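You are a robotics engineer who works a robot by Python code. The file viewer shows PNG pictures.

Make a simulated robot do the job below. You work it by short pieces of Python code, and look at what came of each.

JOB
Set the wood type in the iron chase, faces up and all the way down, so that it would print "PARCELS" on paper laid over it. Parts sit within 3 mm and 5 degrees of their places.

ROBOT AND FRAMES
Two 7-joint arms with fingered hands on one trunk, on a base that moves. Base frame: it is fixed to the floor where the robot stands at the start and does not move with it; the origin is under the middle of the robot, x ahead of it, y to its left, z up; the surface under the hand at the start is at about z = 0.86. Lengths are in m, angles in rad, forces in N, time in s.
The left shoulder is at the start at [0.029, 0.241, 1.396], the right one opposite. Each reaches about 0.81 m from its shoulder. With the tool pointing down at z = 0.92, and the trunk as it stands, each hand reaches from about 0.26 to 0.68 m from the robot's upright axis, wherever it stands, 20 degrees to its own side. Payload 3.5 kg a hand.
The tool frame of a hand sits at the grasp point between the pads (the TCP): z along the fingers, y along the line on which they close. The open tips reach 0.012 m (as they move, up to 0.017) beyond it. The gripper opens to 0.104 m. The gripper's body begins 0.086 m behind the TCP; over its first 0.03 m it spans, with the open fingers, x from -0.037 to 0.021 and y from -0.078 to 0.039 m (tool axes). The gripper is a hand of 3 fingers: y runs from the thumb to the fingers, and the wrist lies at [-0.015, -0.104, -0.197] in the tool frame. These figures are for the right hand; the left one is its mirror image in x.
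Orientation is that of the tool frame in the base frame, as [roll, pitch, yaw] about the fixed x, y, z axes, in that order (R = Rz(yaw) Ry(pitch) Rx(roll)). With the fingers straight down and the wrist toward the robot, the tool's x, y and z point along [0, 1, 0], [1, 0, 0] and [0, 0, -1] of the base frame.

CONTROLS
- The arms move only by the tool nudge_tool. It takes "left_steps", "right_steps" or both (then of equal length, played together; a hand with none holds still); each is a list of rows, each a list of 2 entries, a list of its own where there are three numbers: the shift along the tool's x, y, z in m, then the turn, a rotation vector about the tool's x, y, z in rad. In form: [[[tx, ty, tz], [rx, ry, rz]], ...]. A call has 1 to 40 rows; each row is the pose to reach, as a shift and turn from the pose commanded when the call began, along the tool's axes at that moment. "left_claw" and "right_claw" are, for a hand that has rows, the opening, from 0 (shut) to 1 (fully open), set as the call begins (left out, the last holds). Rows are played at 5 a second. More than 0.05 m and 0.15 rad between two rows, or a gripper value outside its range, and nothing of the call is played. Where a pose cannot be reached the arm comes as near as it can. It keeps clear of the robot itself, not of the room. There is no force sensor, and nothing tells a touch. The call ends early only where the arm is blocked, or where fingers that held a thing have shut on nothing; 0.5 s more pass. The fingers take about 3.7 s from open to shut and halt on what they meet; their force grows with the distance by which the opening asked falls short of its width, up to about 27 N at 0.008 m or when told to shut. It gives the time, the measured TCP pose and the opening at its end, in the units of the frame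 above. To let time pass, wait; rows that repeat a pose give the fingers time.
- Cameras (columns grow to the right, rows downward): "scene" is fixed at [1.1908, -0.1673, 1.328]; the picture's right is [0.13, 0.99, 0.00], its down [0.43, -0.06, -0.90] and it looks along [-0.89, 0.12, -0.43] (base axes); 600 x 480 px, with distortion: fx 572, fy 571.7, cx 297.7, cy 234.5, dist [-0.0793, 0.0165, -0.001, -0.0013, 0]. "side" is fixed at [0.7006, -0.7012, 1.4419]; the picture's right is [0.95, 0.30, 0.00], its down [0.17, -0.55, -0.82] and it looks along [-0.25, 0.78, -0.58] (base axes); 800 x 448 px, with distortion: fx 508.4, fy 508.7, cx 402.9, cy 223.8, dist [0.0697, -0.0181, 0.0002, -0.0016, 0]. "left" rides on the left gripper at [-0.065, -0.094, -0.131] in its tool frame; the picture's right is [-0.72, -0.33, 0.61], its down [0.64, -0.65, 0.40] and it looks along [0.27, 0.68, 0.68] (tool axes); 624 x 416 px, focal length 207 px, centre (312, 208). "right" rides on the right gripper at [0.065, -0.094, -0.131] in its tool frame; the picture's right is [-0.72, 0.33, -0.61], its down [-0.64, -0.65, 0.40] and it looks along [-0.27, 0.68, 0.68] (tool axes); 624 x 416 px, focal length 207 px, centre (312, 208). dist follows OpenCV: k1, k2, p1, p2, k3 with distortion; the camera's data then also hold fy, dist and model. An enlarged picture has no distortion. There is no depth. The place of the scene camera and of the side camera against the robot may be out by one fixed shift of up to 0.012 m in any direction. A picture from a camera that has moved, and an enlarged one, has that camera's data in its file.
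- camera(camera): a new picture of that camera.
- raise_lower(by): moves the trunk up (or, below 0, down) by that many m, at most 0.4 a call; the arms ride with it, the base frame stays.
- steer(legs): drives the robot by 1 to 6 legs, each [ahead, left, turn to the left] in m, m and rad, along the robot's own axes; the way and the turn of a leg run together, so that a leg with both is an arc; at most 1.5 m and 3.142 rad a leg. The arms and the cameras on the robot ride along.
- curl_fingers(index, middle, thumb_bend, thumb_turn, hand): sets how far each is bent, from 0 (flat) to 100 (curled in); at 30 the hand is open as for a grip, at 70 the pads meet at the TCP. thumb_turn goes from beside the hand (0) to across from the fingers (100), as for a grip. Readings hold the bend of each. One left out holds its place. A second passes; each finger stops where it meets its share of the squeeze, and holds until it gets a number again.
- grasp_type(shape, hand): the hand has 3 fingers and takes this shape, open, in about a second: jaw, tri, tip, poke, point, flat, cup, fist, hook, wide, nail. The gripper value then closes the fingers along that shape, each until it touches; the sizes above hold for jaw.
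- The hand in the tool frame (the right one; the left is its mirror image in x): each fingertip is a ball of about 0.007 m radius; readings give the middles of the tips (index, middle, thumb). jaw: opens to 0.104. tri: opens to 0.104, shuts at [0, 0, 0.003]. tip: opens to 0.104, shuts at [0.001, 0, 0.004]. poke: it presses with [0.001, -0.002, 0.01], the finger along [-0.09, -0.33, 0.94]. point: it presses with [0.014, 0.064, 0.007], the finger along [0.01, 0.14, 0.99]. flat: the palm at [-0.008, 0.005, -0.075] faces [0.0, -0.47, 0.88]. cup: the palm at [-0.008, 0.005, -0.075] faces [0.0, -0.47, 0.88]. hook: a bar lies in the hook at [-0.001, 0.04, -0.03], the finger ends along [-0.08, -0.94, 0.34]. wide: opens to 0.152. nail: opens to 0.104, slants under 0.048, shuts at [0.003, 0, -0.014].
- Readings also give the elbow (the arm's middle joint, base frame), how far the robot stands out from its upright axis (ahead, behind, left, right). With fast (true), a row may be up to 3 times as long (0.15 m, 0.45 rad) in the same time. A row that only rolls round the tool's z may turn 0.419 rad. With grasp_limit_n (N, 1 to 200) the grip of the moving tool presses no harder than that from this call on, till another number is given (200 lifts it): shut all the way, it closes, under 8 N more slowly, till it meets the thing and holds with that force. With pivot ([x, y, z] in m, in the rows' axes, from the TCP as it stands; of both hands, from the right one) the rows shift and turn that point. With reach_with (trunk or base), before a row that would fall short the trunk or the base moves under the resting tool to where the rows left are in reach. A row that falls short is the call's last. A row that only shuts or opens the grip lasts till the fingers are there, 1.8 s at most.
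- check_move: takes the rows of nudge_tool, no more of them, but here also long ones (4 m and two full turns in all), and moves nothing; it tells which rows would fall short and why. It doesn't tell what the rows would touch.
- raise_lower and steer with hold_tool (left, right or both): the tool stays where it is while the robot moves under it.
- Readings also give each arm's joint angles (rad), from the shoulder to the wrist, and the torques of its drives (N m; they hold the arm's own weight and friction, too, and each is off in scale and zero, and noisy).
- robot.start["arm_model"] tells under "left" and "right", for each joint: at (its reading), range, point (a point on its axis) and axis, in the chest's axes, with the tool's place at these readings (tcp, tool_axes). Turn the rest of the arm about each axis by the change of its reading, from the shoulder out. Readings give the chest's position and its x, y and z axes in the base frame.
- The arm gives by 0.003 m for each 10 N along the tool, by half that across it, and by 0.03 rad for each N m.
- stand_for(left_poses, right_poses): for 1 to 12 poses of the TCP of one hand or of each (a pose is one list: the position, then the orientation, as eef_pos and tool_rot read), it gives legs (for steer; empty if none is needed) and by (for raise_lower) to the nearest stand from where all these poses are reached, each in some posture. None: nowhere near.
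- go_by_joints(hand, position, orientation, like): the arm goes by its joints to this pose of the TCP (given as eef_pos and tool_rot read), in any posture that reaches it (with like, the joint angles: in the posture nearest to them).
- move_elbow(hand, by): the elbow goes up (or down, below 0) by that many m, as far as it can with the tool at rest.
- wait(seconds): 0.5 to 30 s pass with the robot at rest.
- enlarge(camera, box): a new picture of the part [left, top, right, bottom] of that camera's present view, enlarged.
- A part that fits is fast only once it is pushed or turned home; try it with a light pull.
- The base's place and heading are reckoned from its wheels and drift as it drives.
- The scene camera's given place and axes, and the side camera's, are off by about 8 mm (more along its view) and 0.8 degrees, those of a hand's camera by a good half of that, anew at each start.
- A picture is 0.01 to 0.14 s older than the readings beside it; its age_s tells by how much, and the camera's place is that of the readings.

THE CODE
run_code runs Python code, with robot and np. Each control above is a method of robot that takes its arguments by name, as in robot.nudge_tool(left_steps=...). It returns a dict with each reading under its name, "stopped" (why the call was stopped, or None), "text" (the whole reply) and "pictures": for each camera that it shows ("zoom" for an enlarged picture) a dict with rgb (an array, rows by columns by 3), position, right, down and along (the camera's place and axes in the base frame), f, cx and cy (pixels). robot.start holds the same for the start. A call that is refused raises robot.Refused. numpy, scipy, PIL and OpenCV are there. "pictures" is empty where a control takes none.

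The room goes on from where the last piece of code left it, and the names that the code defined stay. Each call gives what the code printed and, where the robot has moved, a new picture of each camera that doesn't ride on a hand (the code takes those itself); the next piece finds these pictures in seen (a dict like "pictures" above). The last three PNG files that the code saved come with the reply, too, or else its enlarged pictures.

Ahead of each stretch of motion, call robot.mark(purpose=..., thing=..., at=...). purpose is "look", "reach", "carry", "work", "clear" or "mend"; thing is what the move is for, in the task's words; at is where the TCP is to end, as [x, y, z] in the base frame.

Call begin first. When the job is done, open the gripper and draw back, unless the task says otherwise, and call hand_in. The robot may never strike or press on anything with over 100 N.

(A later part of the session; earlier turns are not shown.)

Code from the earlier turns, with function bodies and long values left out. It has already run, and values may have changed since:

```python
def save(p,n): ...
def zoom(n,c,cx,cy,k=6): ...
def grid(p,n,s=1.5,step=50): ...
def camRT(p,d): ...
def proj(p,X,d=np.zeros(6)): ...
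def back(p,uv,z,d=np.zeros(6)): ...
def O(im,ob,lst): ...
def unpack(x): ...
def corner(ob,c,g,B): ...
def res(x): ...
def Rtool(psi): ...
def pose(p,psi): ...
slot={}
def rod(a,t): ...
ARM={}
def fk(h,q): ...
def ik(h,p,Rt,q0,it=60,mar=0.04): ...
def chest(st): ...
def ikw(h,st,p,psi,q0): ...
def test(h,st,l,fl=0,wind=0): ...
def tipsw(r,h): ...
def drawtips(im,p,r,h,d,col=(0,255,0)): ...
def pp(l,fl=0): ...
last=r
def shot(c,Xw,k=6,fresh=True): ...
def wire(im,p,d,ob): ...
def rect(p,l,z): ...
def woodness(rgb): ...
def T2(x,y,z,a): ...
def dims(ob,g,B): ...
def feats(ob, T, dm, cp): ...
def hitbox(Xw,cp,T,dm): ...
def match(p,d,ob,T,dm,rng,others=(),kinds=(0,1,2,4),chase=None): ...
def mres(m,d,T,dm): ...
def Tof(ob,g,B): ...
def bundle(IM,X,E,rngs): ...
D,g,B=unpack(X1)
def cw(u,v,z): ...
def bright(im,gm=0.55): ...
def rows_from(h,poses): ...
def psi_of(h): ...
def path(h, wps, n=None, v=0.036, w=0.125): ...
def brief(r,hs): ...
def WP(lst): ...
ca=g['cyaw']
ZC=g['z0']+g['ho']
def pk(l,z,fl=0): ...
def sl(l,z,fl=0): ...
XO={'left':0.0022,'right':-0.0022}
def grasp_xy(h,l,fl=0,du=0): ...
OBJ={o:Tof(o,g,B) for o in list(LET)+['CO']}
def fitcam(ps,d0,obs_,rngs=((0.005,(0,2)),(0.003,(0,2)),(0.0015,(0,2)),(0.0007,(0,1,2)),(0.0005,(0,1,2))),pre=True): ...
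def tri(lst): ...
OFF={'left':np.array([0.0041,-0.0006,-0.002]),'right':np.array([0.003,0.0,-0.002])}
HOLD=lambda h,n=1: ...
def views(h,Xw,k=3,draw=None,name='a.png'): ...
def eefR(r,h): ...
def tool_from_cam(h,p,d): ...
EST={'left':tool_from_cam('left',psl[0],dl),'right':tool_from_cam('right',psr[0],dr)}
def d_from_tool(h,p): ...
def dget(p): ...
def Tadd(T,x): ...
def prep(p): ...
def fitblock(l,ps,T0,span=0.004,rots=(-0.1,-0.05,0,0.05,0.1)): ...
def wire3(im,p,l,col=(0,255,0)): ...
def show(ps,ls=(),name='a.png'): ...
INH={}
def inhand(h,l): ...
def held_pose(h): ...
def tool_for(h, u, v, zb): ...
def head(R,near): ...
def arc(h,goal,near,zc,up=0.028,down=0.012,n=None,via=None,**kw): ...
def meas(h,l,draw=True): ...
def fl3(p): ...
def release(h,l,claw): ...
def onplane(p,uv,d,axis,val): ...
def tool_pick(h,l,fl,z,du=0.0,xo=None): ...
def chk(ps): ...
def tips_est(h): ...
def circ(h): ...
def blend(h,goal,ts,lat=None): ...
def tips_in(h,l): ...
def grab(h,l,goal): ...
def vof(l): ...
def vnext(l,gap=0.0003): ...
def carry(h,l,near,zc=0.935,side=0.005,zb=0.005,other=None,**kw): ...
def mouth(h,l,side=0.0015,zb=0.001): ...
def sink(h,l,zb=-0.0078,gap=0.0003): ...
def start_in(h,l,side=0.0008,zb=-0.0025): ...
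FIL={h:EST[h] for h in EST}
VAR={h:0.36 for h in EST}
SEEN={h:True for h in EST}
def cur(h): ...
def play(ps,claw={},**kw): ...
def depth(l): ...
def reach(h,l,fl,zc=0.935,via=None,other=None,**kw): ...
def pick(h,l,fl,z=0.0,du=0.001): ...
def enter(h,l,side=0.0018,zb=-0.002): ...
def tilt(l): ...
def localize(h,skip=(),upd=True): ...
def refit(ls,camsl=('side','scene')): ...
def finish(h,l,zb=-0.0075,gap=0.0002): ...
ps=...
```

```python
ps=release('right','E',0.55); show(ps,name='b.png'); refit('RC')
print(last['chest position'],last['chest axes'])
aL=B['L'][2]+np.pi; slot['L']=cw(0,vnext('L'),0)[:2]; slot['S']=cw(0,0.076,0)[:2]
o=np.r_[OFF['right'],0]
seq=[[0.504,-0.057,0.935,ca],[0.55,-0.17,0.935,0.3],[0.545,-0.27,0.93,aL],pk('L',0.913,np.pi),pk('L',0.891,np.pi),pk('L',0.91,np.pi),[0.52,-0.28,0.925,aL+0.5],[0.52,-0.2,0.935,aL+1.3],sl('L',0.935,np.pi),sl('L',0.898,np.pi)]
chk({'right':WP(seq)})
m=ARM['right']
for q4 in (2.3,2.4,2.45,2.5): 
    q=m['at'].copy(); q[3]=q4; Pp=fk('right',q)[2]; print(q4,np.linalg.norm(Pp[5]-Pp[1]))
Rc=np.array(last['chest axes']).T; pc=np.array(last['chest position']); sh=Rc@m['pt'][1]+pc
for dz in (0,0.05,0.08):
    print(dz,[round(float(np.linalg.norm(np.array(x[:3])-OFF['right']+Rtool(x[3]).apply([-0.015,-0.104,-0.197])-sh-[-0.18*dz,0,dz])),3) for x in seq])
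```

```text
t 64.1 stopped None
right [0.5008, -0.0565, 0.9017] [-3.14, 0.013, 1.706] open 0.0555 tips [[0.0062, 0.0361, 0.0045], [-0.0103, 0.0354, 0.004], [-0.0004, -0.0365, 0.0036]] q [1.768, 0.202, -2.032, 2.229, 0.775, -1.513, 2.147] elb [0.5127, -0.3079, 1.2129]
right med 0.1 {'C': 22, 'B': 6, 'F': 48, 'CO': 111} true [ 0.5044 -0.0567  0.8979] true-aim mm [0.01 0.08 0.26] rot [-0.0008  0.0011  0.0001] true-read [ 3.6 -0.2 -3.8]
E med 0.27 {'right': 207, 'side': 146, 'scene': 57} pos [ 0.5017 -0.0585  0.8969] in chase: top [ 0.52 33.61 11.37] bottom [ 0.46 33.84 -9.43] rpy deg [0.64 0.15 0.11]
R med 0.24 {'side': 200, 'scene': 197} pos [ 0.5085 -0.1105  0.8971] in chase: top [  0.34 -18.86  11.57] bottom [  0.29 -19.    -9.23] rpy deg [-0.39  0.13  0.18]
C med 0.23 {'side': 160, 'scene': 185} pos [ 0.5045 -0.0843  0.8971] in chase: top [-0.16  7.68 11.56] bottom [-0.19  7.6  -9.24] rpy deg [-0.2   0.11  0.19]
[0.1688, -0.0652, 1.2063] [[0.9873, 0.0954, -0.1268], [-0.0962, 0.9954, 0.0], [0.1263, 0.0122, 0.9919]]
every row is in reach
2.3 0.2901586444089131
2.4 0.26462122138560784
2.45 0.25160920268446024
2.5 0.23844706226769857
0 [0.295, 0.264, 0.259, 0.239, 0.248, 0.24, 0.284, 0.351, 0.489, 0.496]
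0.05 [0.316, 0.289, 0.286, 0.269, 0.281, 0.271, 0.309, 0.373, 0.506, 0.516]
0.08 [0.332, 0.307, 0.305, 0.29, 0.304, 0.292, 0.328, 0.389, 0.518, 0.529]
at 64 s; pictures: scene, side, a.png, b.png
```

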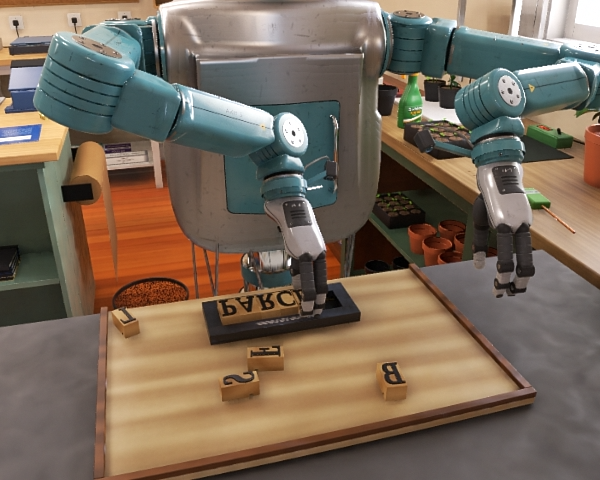

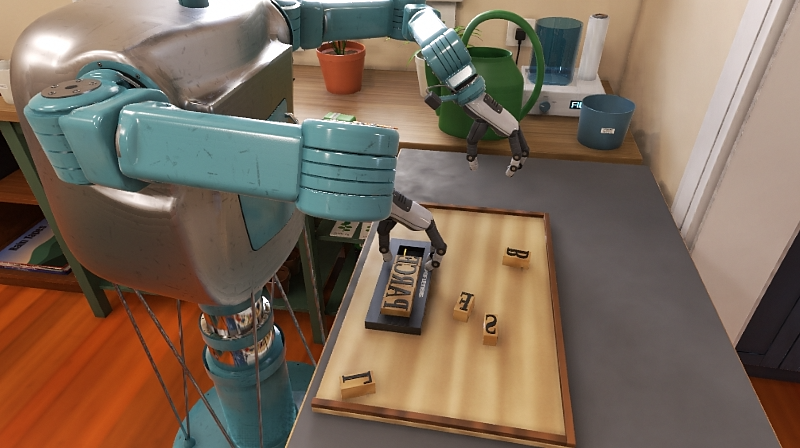

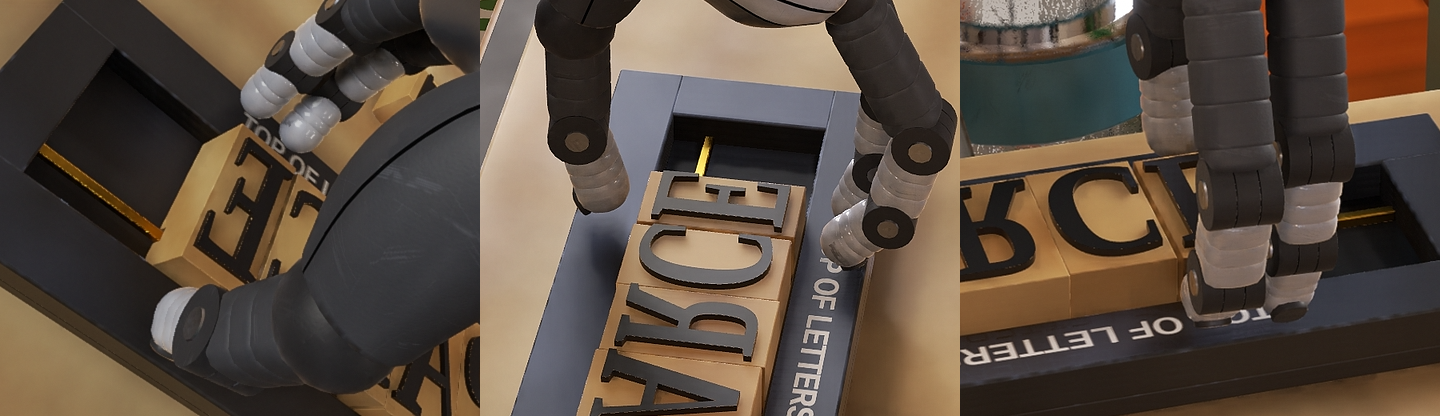

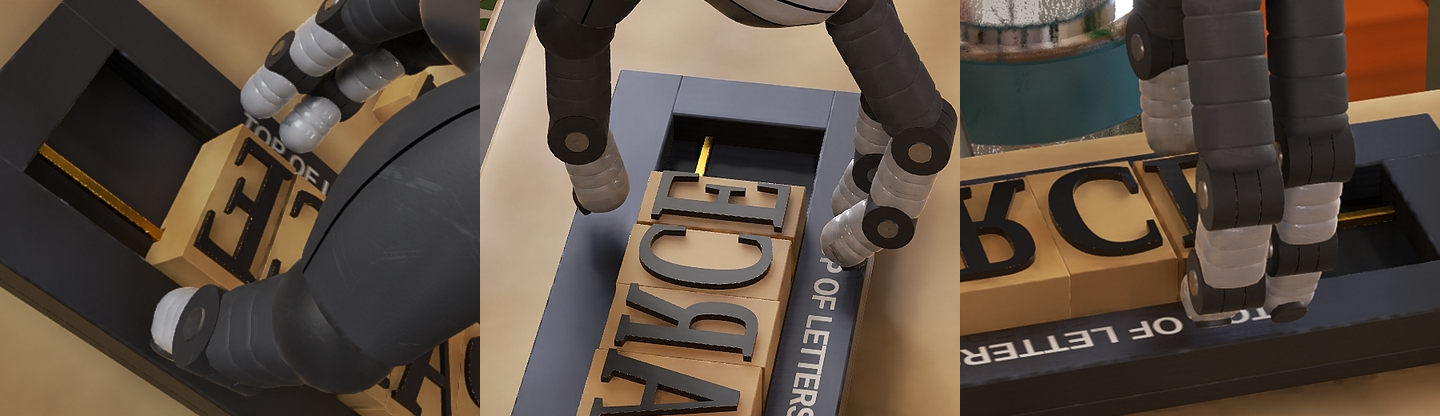

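```python
before=dict(last)
last=robot.raise_lower(by=0.04); brief(last,['left','right'])
for h in ('left','right'):
    dp=np.array(last[h+'_eef_pos'])-np.array(before[h+'_eef_pos']); print(h,dp)
    EST[h]=FIL[h]=(FIL[h][0]+np.array([0,0,0.04]),FIL[h][1]); VAR[h]+=4; SEEN[h]=False
localize('right'); refit('CE',('side','scene','right'))
ok=chk({'right':WP(seq[1:]+[sl('L',0.935,np.pi),pk('S',0.935,np.pi),pk('S',0.891,np.pi),pk('S',0.935,np.pi),sl('S',0.935,np.pi),sl('S',0.898,np.pi)])})
goal,a_=tool_pick('right','L',np.pi,0.022,0.0008)
P={'right':arc('right',goal,a_,0.935,up=0,down=0.004,via=[[0.535,-0.16,0.937,0.28],[0.53,-0.265,0.93,0.47]])}
if ok and chk(P):
    robot.mark(purpose='reach',thing='wood type L',at=fl3(tool_pick('right','L',np.pi,0.0)[0][0]-OFF['right']))
    play(P); localize('right'); tips_in('right','L'); ps=views('right',OBJ['L'][1]+[0,0,0.008],draw=circ('right'))
```

```text
t 65.2 stopped None
left [0.5972, 0.1703, 1.0155] [3.14, 0.004, 1.573] open 0.053 tips [[-0.006, 0.0338, 0.0037], [0.0109, 0.0332, 0.0045], [-0.0001, -0.0346, 0.0028]] q [1.066, 0.826, -0.953, 2.101, 0.757, -1.517, 0.935] elb [0.3265, 0.3968, 1.132]
right [0.4996, -0.0565, 0.9418] [-3.137, 0.013, 1.705] open 0.056 tips [[0.0062, 0.0361, 0.0045], [-0.0103, 0.0354, 0.004], [-0.0004, -0.0365, 0.0036]] q [1.07, 0.326, -1.438, 2.201, 0.393, -1.883, 1.529] elb [0.4528, -0.3501, 1.083]
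left [ 0.0006 -0.0004  0.041 ]
right [-0.0012  0.      0.0401]
right med 0.25 {'C': 142, 'E': 375, 'B': 265, 'F': 58, 'CO': 122} true [ 0.5039 -0.0573  0.9379] true-aim mm [ 0.13 -0.58 -0.1 ] rot [-0.008   0.0037  0.001 ] true-read [ 4.3 -0.8 -3.9]
C med 0.25 {'side': 173, 'scene': 188, 'right': 95} pos [ 0.5045 -0.0842  0.897 ] in chase: top [-0.18  7.77 11.49] bottom [-0.24  7.7  -9.31] rpy deg [-0.19  0.16  0.32]
E med 0.25 {'side': 178, 'scene': 179, 'right': 222} pos [ 0.5017 -0.0587  0.897 ] in chase: top [ 0.46 33.46 11.41] bottom [ 0.49 33.78 -9.39] rpy deg [ 0.88 -0.07  0.05]
every row is in reach
every row is in reach
t 67.6 stopped None
right [0.503, -0.3056, 0.9166] [3.138, -0.01, 2.083] open 0.056 tips [[0.0062, 0.0361, 0.0045], [-0.0103, 0.0354, 0.004], [-0.0004, -0.0365, 0.0036]] q [0.953, 1.461, -1.4, 2.409, 0.609, -0.775, 0.867] elb [0.2762, -0.596, 1.2063]
right med 0.25 {'P': 178, 'A': 172, 'R': 162, 'C': 161, 'E': 160, 'L': 321, 'S': 15, 'B': 166, 'F': 165, 'CO': 57} true [ 0.5062 -0.3074  0.9149] true-aim mm [-0.88 -1.1   1.78] rot [ 0.0075  0.0016 -0.0031] true-read [ 3.2 -1.8 -1.7]
tips in L mm [[-35.6, -8.1, 19.4], [-34.9, 8.4, 19.8], [37.0, -1.7, 20.1]]
at 68 s; pictures: scene, side, a.png
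```

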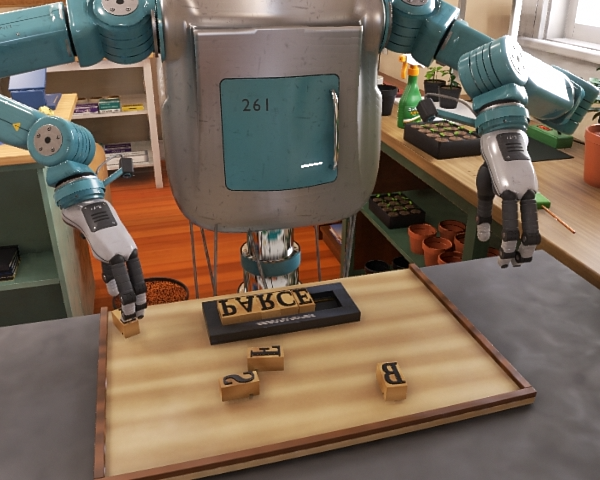

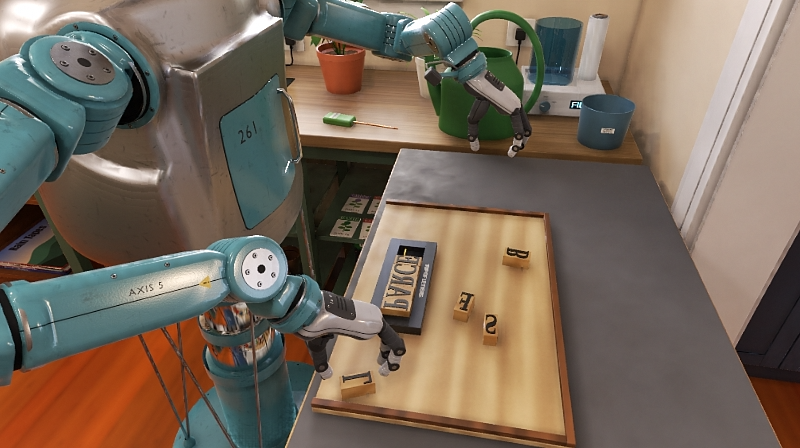

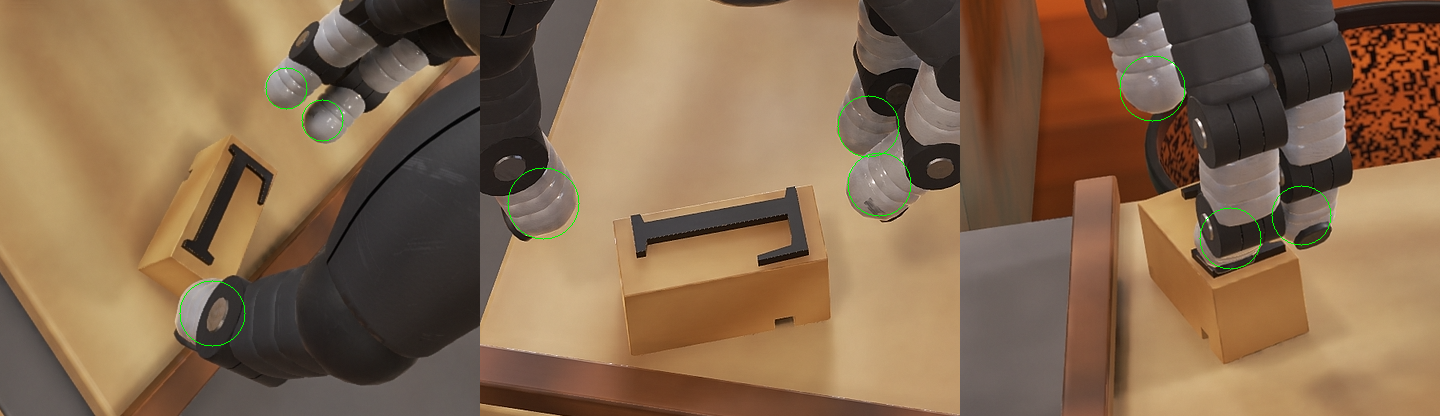

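```python
XO['right']=-0.0022
ps=pick('right','L',np.pi,z=0.0002)
```

```text
t 68.6 stopped None
right [0.5029, -0.3055, 0.893] [-3.14, -0.003, 2.082] open 0.056 tips [[0.0062, 0.0361, 0.0045], [-0.0103, 0.0354, 0.004], [-0.0004, -0.0365, 0.0036]] q [0.901, 1.415, -1.422, 2.363, 0.51, -0.761, 0.911] elb [0.2877, -0.5911, 1.195]
right med 0.25 {'P': 178, 'A': 171, 'R': 167, 'C': 165, 'E': 97, 'L': 247, 'B': 135, 'F': 157, 'CO': 42} true [ 0.506  -0.3062  0.8901] true-aim mm [-1.31  0.17 -1.15] rot [-0.0016  0.0037 -0.004 ] true-read [ 3.1 -0.7 -2.9]
tips in L mm [[-36.0, -9.0, -5.6], [-35.3, 7.4, -5.1], [36.6, -2.7, -4.4]]
err [ 0.7912 -1.0598  1.1463]
t 69.5 stopped None
right [0.5033, -0.3052, 0.893] [-3.138, -0.003, 2.093] open 0.0415 tips [[0.0053, 0.0267, 0.004], [-0.0106, 0.0271, 0.004], [-0.0001, -0.0296, 0.003]] q [0.904, 1.417, -1.422, 2.36, 0.525, -0.754, 0.894] elb [0.2877, -0.5911, 1.195]
right med 0.26 {'P': 175, 'A': 169, 'R': 165, 'C': 164, 'E': 107, 'B': 134, 'F': 156, 'CO': 49} true [ 0.5069 -0.3065  0.8912] true-aim mm [-0.44 -0.09 -0.09] rot [-0.0019  0.0035  0.0055] true-read [ 3.6 -1.3 -1.8]
L med 0.26 {'right': 169, 'side': 197, 'scene': 64} pos [ 0.507  -0.3093  0.8913] in chase: top [ -27.55 -215.66    5.7 ] bottom [ -27.57 -215.7   -15.1 ] rpy deg [   0.07   -0.09 -158.69]
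in hand mm [-2.47 -1.29 -0.06] [  0.08   0.14 179.11]
tips in L mm [[-27.9, -8.2, -4.1], [-28.5, 7.7, -4.1], [28.3, -1.9, -3.0]]
at 69 s; pictures: scene, side, a.png
```

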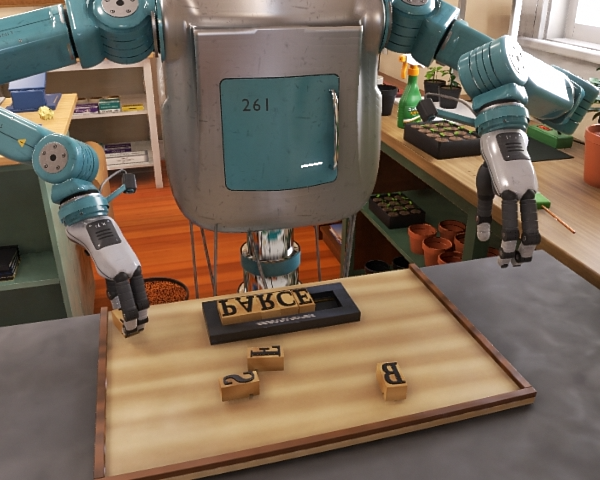

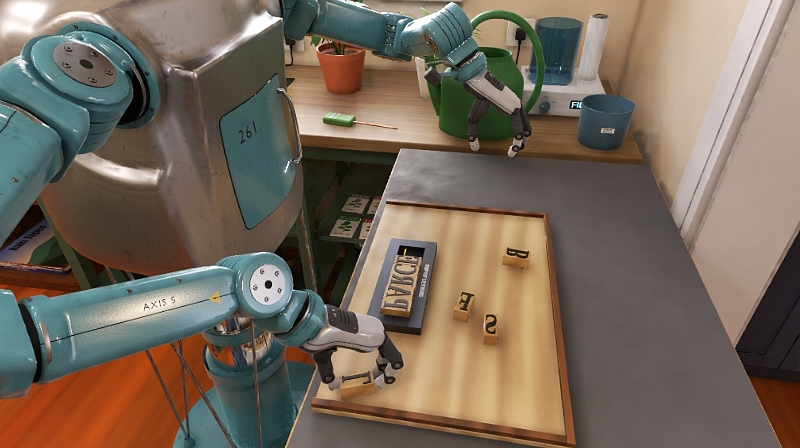

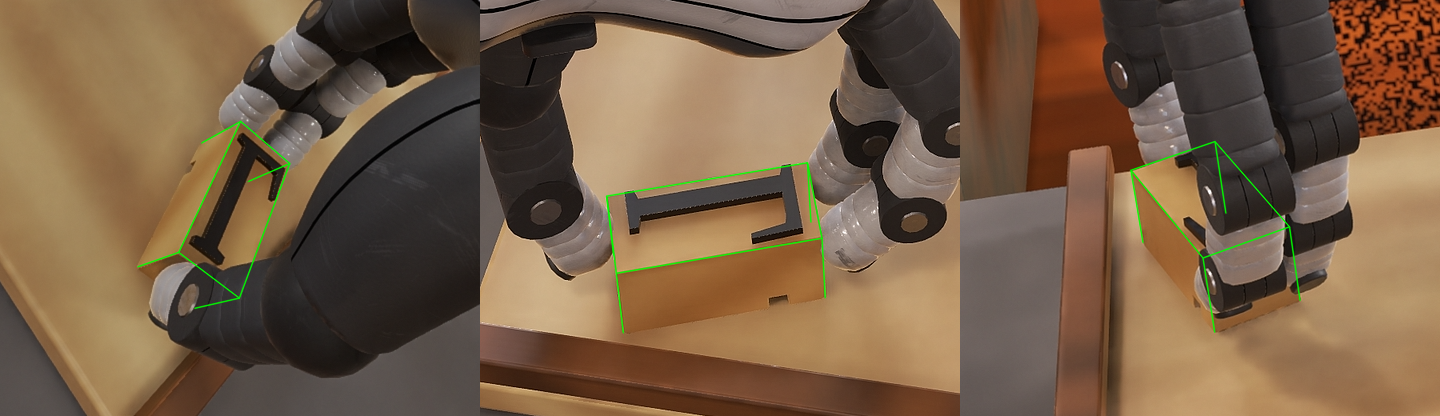

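```python
ps=carry('right','L',ca+np.pi,zc=0.937,up=0.022,down=0.014,side=0.007,zb=0.006)
```

```text
29
every row is in reach
t 75.7 stopped None
right [0.4937, -0.0296, 0.9151] [-3.139, -0.002, -1.424] open 0.0408 tips [[0.0061, 0.0262, 0.0044], [-0.0103, 0.026, 0.0043], [0.0021, -0.0292, 0.0025]] q [1.347, 0.021, -1.546, 1.18, 1.847, -1.749, -2.0] elb [0.4863, -0.2548, 1.149]
right med 0.24 {'P': 177, 'A': 242, 'R': 327, 'C': 356, 'E': 404, 'F': 122, 'CO': 108} true [ 0.4964 -0.0302  0.9116] true-aim mm [-0.1   2.21 -0.72] rot [-0.002   0.0006 -0.0013] true-read [ 2.7 -0.6 -3.5]
L med 0.28 {'right': 156, 'side': 164, 'scene': 97} pos [ 0.4978 -0.0281  0.9125] in chase: top [ 0.65 64.26 26.99] bottom [ 0.5  63.92  6.19] rpy deg [-0.95  0.39 -1.19]
in hand mm [-1.87 -1.73 -0.97] [ -0.76   0.48 177.99]
at 76 s; pictures: scene, side, a.png
```

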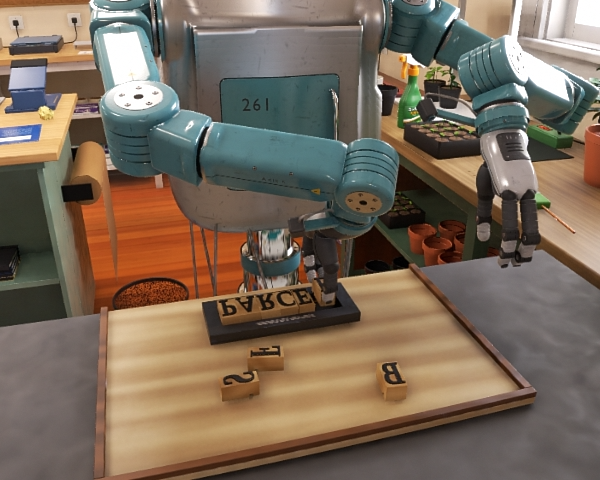

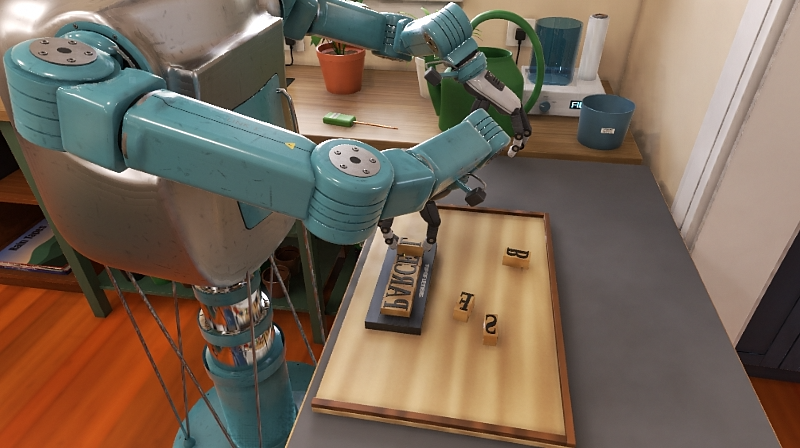

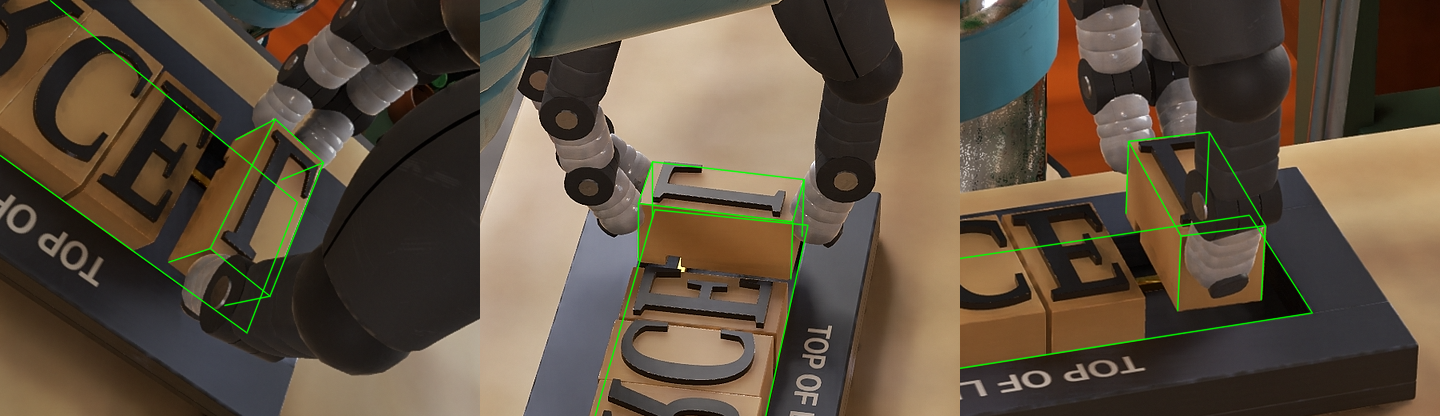

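```python
ps=enter('right','L',side=0.0035)
if depth('L')<-0.001 and tilt('L')<1.2: ps=finish('right','L',zb=-0.0077,gap=-0.0014)
```

```text
t 76.6 stopped None
right [0.4946, -0.036, 0.9072] [-3.132, 0.021, -1.401] open 0.04 tips [[0.0061, 0.0262, 0.0044], [-0.0103, 0.026, 0.0043], [-0.0005, -0.0287, 0.0032]] q [1.346, 0.044, -1.569, 1.201, 1.848, -1.723, -2.039] elb [0.4869, -0.2637, 1.1498]
right med 0.25 {'P': 170, 'A': 260, 'R': 333, 'C': 356, 'E': 413, 'F': 128, 'CO': 96} true [ 0.4969 -0.0351  0.9045] true-aim mm [0.41 0.24 1.15] rot [0.0051 0.0013 0.0012] true-read [ 2.3  0.9 -2.7]
L med 0.25 {'right': 159, 'side': 155, 'scene': 99} pos [ 0.498  -0.0326  0.9054] in chase: top [ 0.29 59.79 19.81] bottom [ 0.3  59.92 -0.99] rpy deg [ 0.35 -0.01  1.09]
in hand mm [-2.33 -1.61 -0.82] [ -0.7    0.45 179.02]
at 77 s; pictures: scene, side, a.png
```

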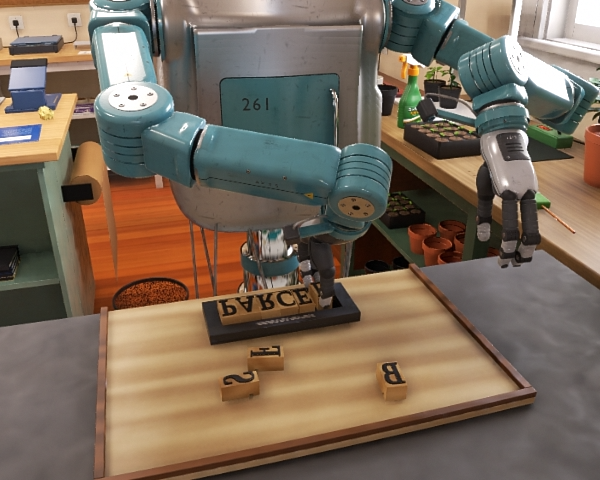

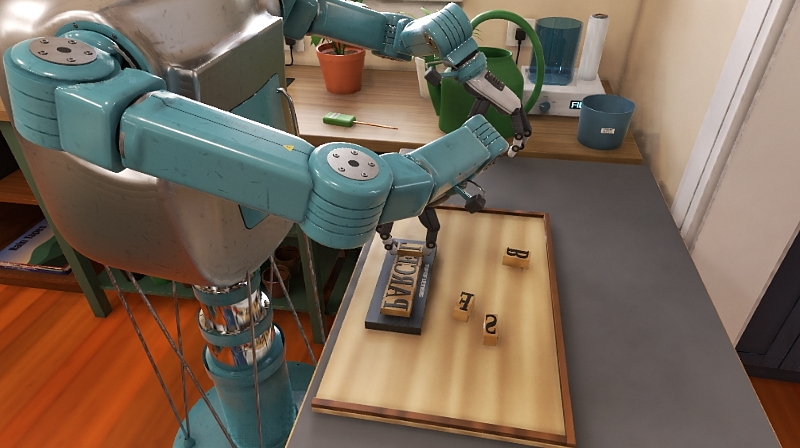

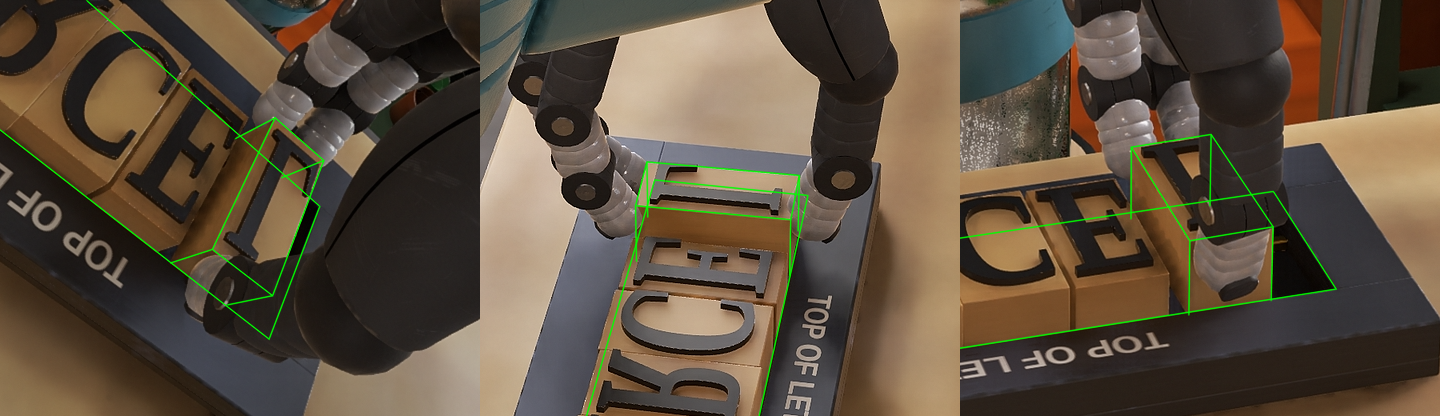

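```python
ps=finish('right','L',zb=-0.0075,gap=-0.0014); refit('CE',('side','scene','right'))
```

```text
t 77.7 stopped None
right [0.4942, -0.0405, 0.9014] [-3.134, 0.011, -1.416] open 0.04 tips [[0.0061, 0.0262, 0.0044], [-0.0103, 0.026, 0.0043], [-0.0005, -0.0287, 0.0032]] q [1.333, 0.056, -1.573, 1.204, 1.84, -1.717, -2.033] elb [0.4826, -0.2662, 1.1434]
right med 0.23 {'P': 174, 'A': 273, 'R': 348, 'C': 354, 'E': 202, 'F': 132, 'CO': 95} true [ 0.4969 -0.0405  0.8982] true-aim mm [-0.38  0.48  0.2 ] rot [-0.0022  0.0022  0.0048] true-read [ 2.7  0.  -3.2]
L med 0.24 {'right': 148, 'side': 150, 'scene': 81} pos [ 0.4982 -0.0378  0.8991] in chase: top [-0.27 54.6  13.55] bottom [-0.3  54.65 -7.25] rpy deg [0.12 0.09 0.28]
in hand mm [-2.44 -1.66 -0.87] [ -0.48   0.4  179.02]
C med 0.24 {'side': 161, 'scene': 182, 'right': 190} pos [ 0.5045 -0.0843  0.8971] in chase: top [-0.2   7.67 11.54] bottom [-0.25  7.52 -9.26] rpy deg [-0.42  0.14  0.23]
E med 0.23 {'side': 158, 'scene': 174, 'right': 180} pos [ 0.5019 -0.06    0.8971] in chase: top [ 0.49 32.14 11.54] bottom [ 0.46 32.3  -9.26] rpy deg [0.45 0.08 0.21]
at 78 s; pictures: scene, side, a.png
```

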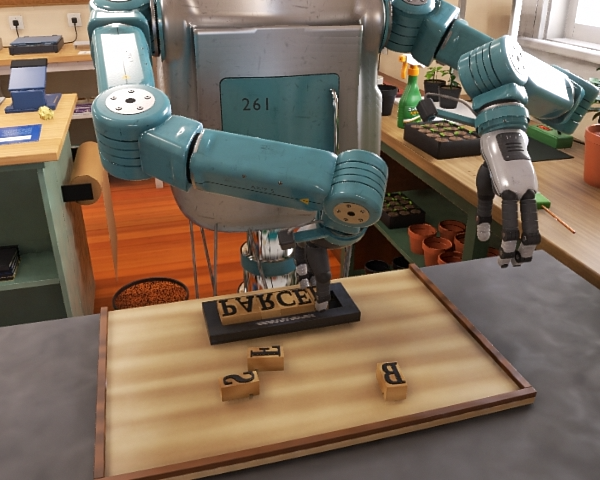

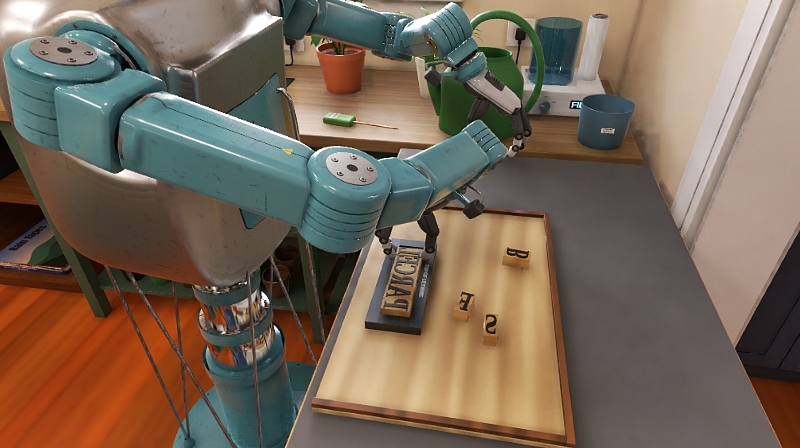

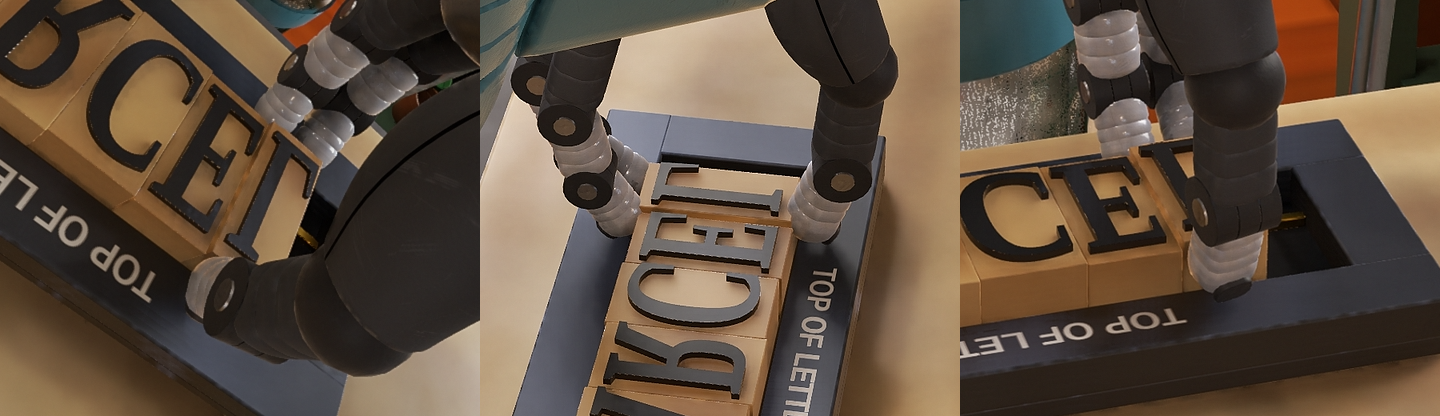

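```python
def release(h,l,claw,dv=0,dz=0):
    robot.mark(purpose='clear',thing='wood type '+l,at=fl3(EST[h][0]-OFF[h]+[0,0,0.025]))
    Tc=OBJ['CO']
    play({h:[(FIL[h][0]+Tc[0]@np.array([0,dv,dz]),FIL[h][1])]*(2 if dv or dz else 1)},{h:claw}); localize(h,skip=(l,))
    t=OBJ[l][1].copy(); t[2]=ZC+0.0115
    ps=[shot(h,t,3,False),shot('side',t,6),shot('scene',t,6)]
    fitblock(l,ps,(Tc[0],t),0.003); show(ps); return ps
ps=release('right','L',0.53,dv=-0.0007,dz=-0.0005)
```

```text
t 79.0 stopped None
right [0.4928, -0.0419, 0.9005] [-3.134, 0.011, -1.416] open 0.0539 tips [[0.0056, 0.034, 0.0039], [-0.011, 0.0347, 0.0044], [0.0001, -0.0368, 0.0027]] q [1.333, 0.059, -1.571, 1.208, 1.84, -1.717, -2.032] elb [0.4847, -0.2683, 1.1448]
right med 0.23 {'P': 171, 'A': 253, 'R': 343, 'C': 309, 'E': 385, 'F': 139, 'CO': 96} true [ 0.4968 -0.0417  0.8982] true-aim mm [-0.37 -0.3   0.58] rot [-0.0012  0.002   0.0026] true-read [ 4.   0.2 -2.3]
L med 0.23 {'right': 145, 'side': 134, 'scene': 72} pos [ 0.498  -0.038   0.8971] in chase: top [-0.44 54.44 11.53] bottom [-0.44 54.42 -9.27] rpy deg [-0.08 -0.   -0.28]
at 79 s; pictures: scene, side, a.png
```

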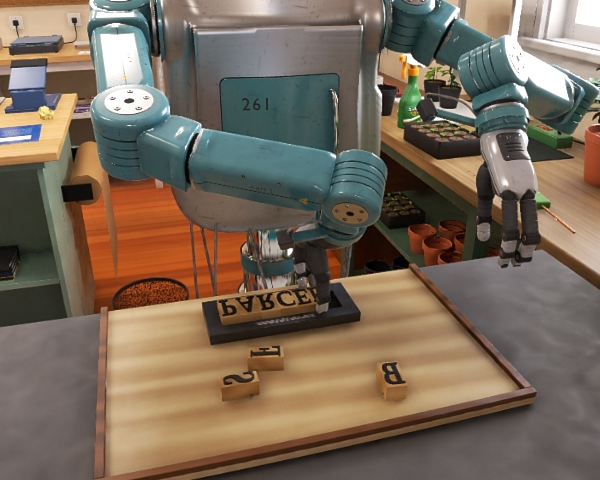

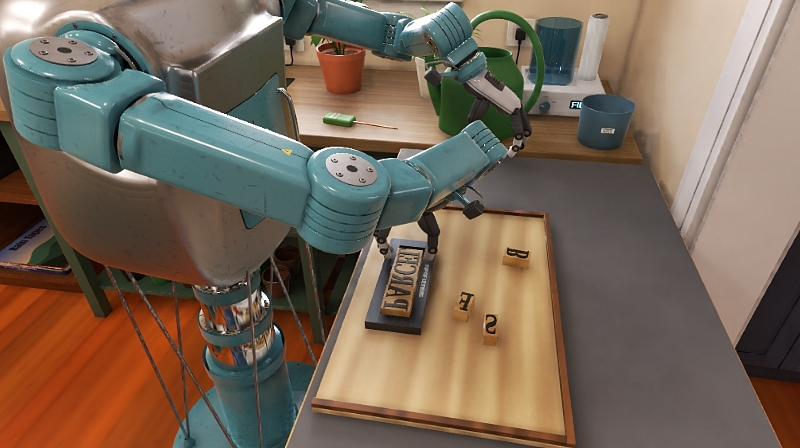

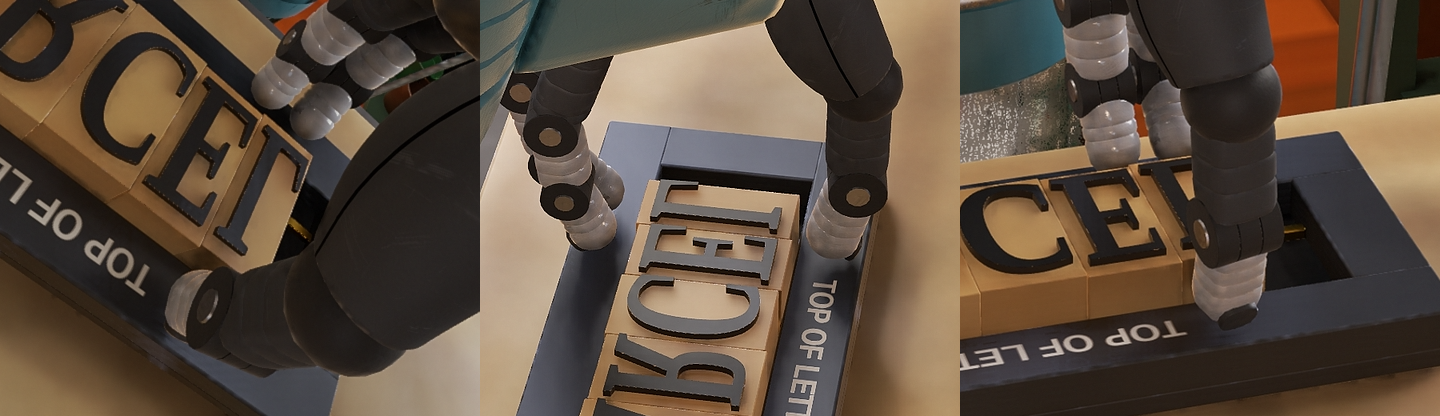

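```python
ps=reach('right','S',np.pi,zc=0.935)
```

```text
17
every row is in reach
t 82.8 stopped None
right [0.6547, -0.158, 0.9177] [-3.141, 0.001, -3.008] open 0.054 tips [[0.0056, 0.034, 0.0039], [-0.011, 0.0347, 0.0044], [0.0001, -0.0368, 0.0027]] q [1.307, 0.604, -1.398, 1.272, 1.876, -1.11, -1.121] elb [0.4626, -0.4282, 1.1552]
right med 0.24 {'P': 209, 'A': 174, 'R': 168, 'C': 142, 'E': 158, 'L': 96, 'S': 294, 'B': 85, 'F': 360, 'CO': 49} true [ 0.6584 -0.1589  0.9148] true-aim mm [-0.37 -0.99 -0.26] rot [-0.0013 -0.0008 -0.006 ] true-read [ 3.7 -0.9 -2.9]
tips in S mm [[-33.9, -8.1, 19.8], [-34.5, 8.5, 19.3], [36.9, -3.0, 21.1]]
at 83 s; pictures: scene, side, a.png
```

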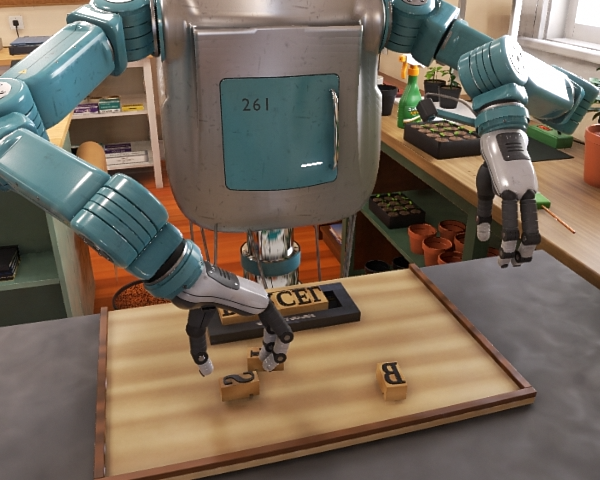

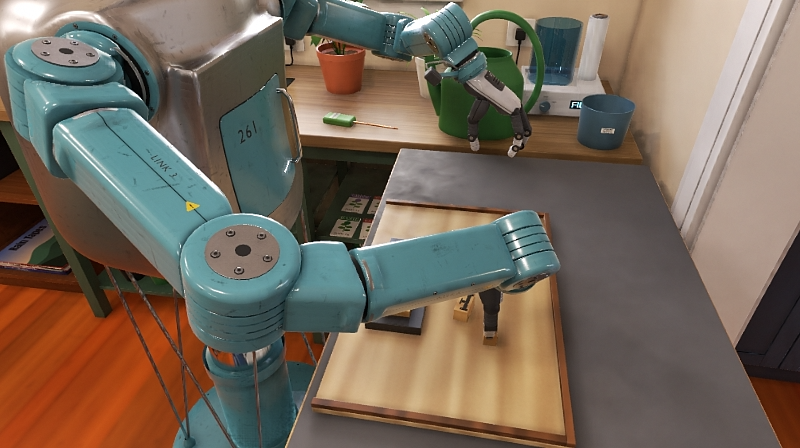

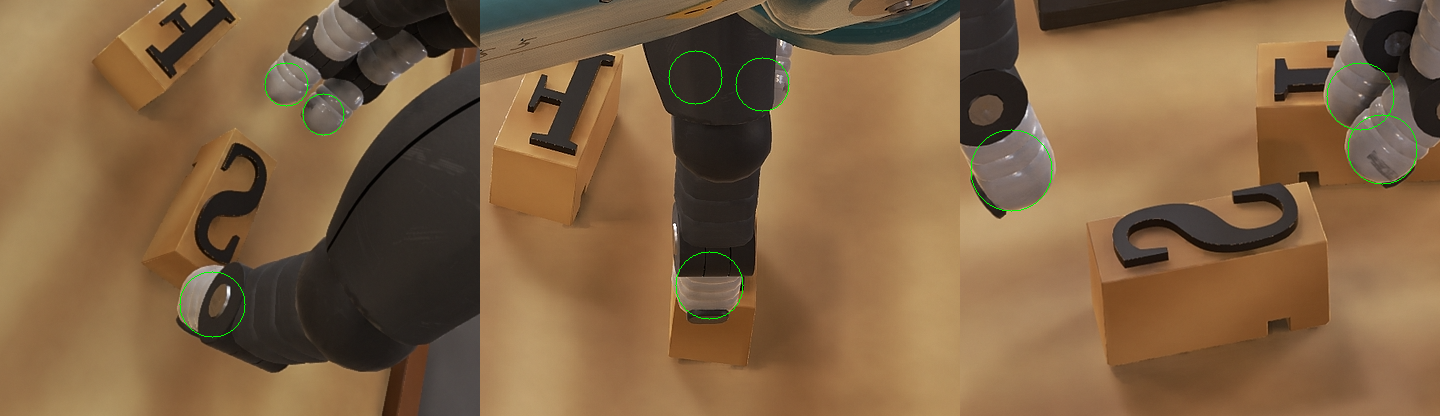

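```python
XO['right']=-0.0024
ps=pick('right','S',np.pi,z=0.0004)
```

```text
t 83.8 stopped None
right [0.6551, -0.156, 0.8935] [3.141, 0.004, -2.999] open 0.054 tips [[0.0056, 0.034, 0.0039], [-0.011, 0.0347, 0.0044], [0.0001, -0.0368, 0.0027]] q [1.265, 0.576, -1.395, 1.218, 1.868, -1.094, -1.175] elb [0.4627, -0.4212, 1.1453]
right med 0.24 {'P': 184, 'A': 162, 'R': 162, 'C': 119, 'E': 110, 'L': 76, 'S': 228, 'B': 88, 'F': 358, 'CO': 38} true [ 0.6589 -0.1578  0.8913] true-aim mm [ 0.41  0.01 -0.21] rot [-0.0006 -0.0021  0.0033] true-read [ 3.8 -1.8 -2.2]
tips in S mm [[-34.9, -7.7, -3.8], [-35.7, 8.9, -4.2], [35.9, -2.0, -2.5]]
err [-0.4018 -0.0512  0.2102]
t 85.4 stopped None
right [0.6549, -0.1559, 0.8932] [-3.14, 0.002, -2.999] open 0.0395 tips [[0.0061, 0.025, 0.0037], [-0.0106, 0.0274, 0.0037], [0.0005, -0.029, 0.0028]] q [1.265, 0.576, -1.395, 1.218, 1.868, -1.094, -1.175] elb [0.4627, -0.4212, 1.1453]
right med 0.25 {'P': 186, 'A': 162, 'R': 166, 'C': 118, 'E': 109, 'L': 77, 'B': 87, 'F': 357, 'CO': 38} true [ 0.6588 -0.1576  0.891 ] true-aim mm [-0.15  0.18 -0.3 ] rot [-0.0008  0.0006  0.0001] true-read [ 3.9 -1.7 -2.2]
S med 0.2 {'right': 149, 'side': 22, 'scene': 177} pos [ 0.6609 -0.1588  0.8914] in chase: top [144.95 -86.92   5.84] bottom [145.07 -86.97 -14.96] rpy deg [  0.31  -0.16 -90.  ]
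in hand mm [-1.96 -1.47 -0.41] [  0.24  -0.07 179.4 ]
tips in S mm [[-26.4, -8.3, -4.0], [-29.0, 8.3, -4.1], [27.5, -2.2, -3.2]]
at 85 s; pictures: scene, side, a.png
```

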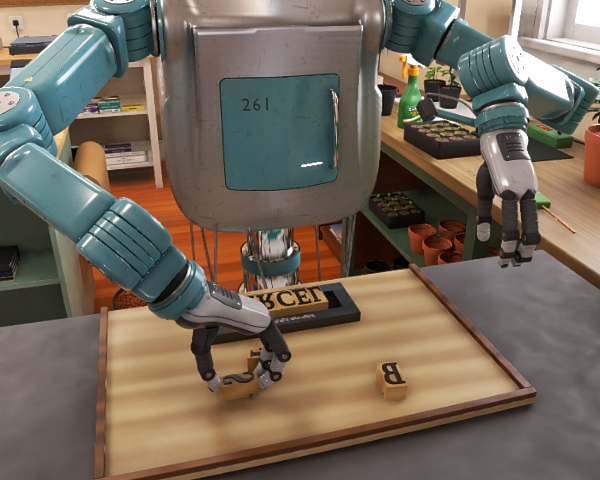

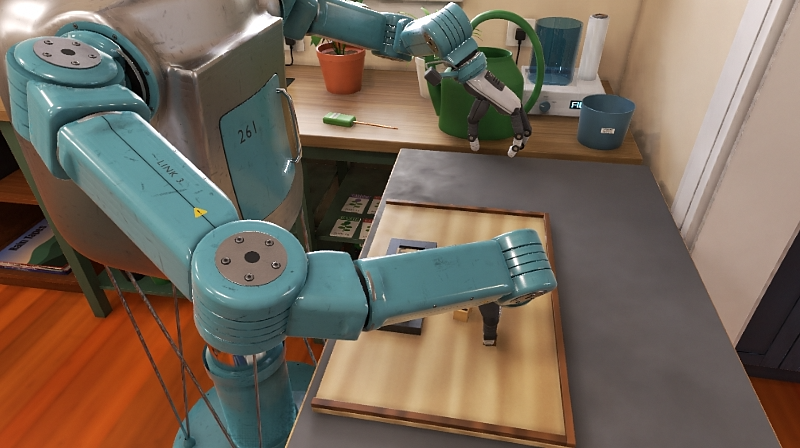

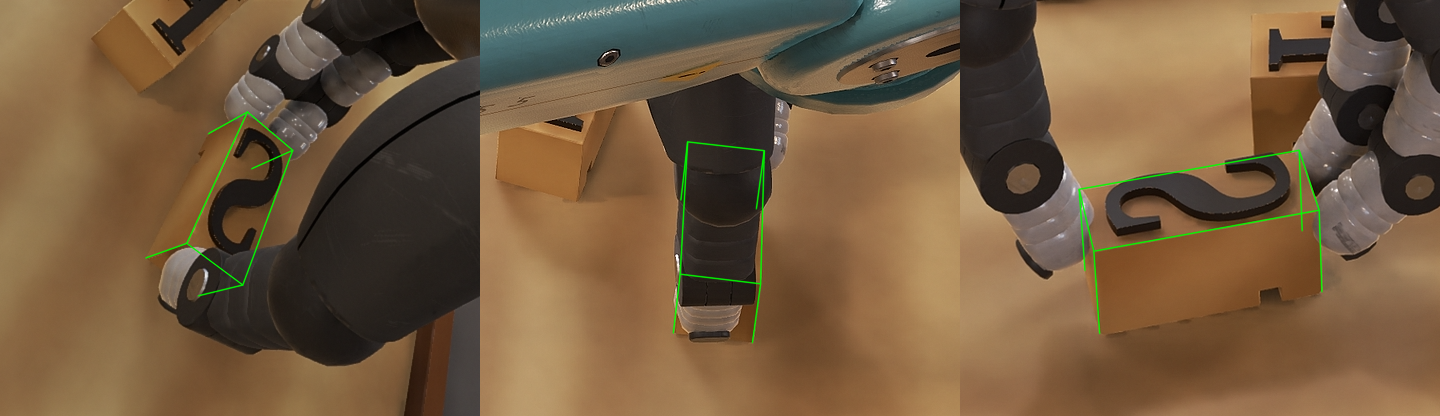

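```python
ps=carry('right','S',ca+np.pi,zc=0.936,up=0.026,down=0.014,side=0.0045,zb=0.006); refit('L',('side','scene','right'))
```

```text
18
every row is in reach
t 89.4 stopped None
right [0.4901, -0.0151, 0.9151] [-3.14, -0.004, -1.429] open 0.0404 tips [[0.0061, 0.025, 0.0037], [-0.0106, 0.0274, 0.0037], [0.001, -0.0285, 0.0035]] q [1.349, -0.031, -1.55, 1.127, 1.85, -1.747, -1.991] elb [0.4814, -0.2396, 1.1521]
right med 0.24 {'P': 178, 'A': 190, 'R': 279, 'C': 308, 'E': 380, 'L': 239, 'F': 44, 'CO': 119} true [ 0.4927 -0.0147  0.9131] true-aim mm [-1.3   0.79  1.14] rot [-0.0025 -0.0006 -0.0019] true-read [ 2.6  0.4 -2. ]
S med 0.28 {'right': 165, 'side': 172, 'scene': 100} pos [ 0.494  -0.0126  0.914 ] in chase: top [-1.04 80.14 28.44] bottom [-1.12 79.71  7.65] rpy deg [-1.17  0.2  -0.96]
in hand mm [-1.93 -1.61 -0.91] [ -0.78   0.15 178.56]
L med 0.22 {'side': 131, 'scene': 118, 'right': 111} pos [ 0.498  -0.0379  0.8971] in chase: top [-0.45 54.49 11.51] bottom [-0.46 54.31 -9.29] rpy deg [-0.5   0.02 -0.18]
at 89 s; pictures: scene, side, a.png
```

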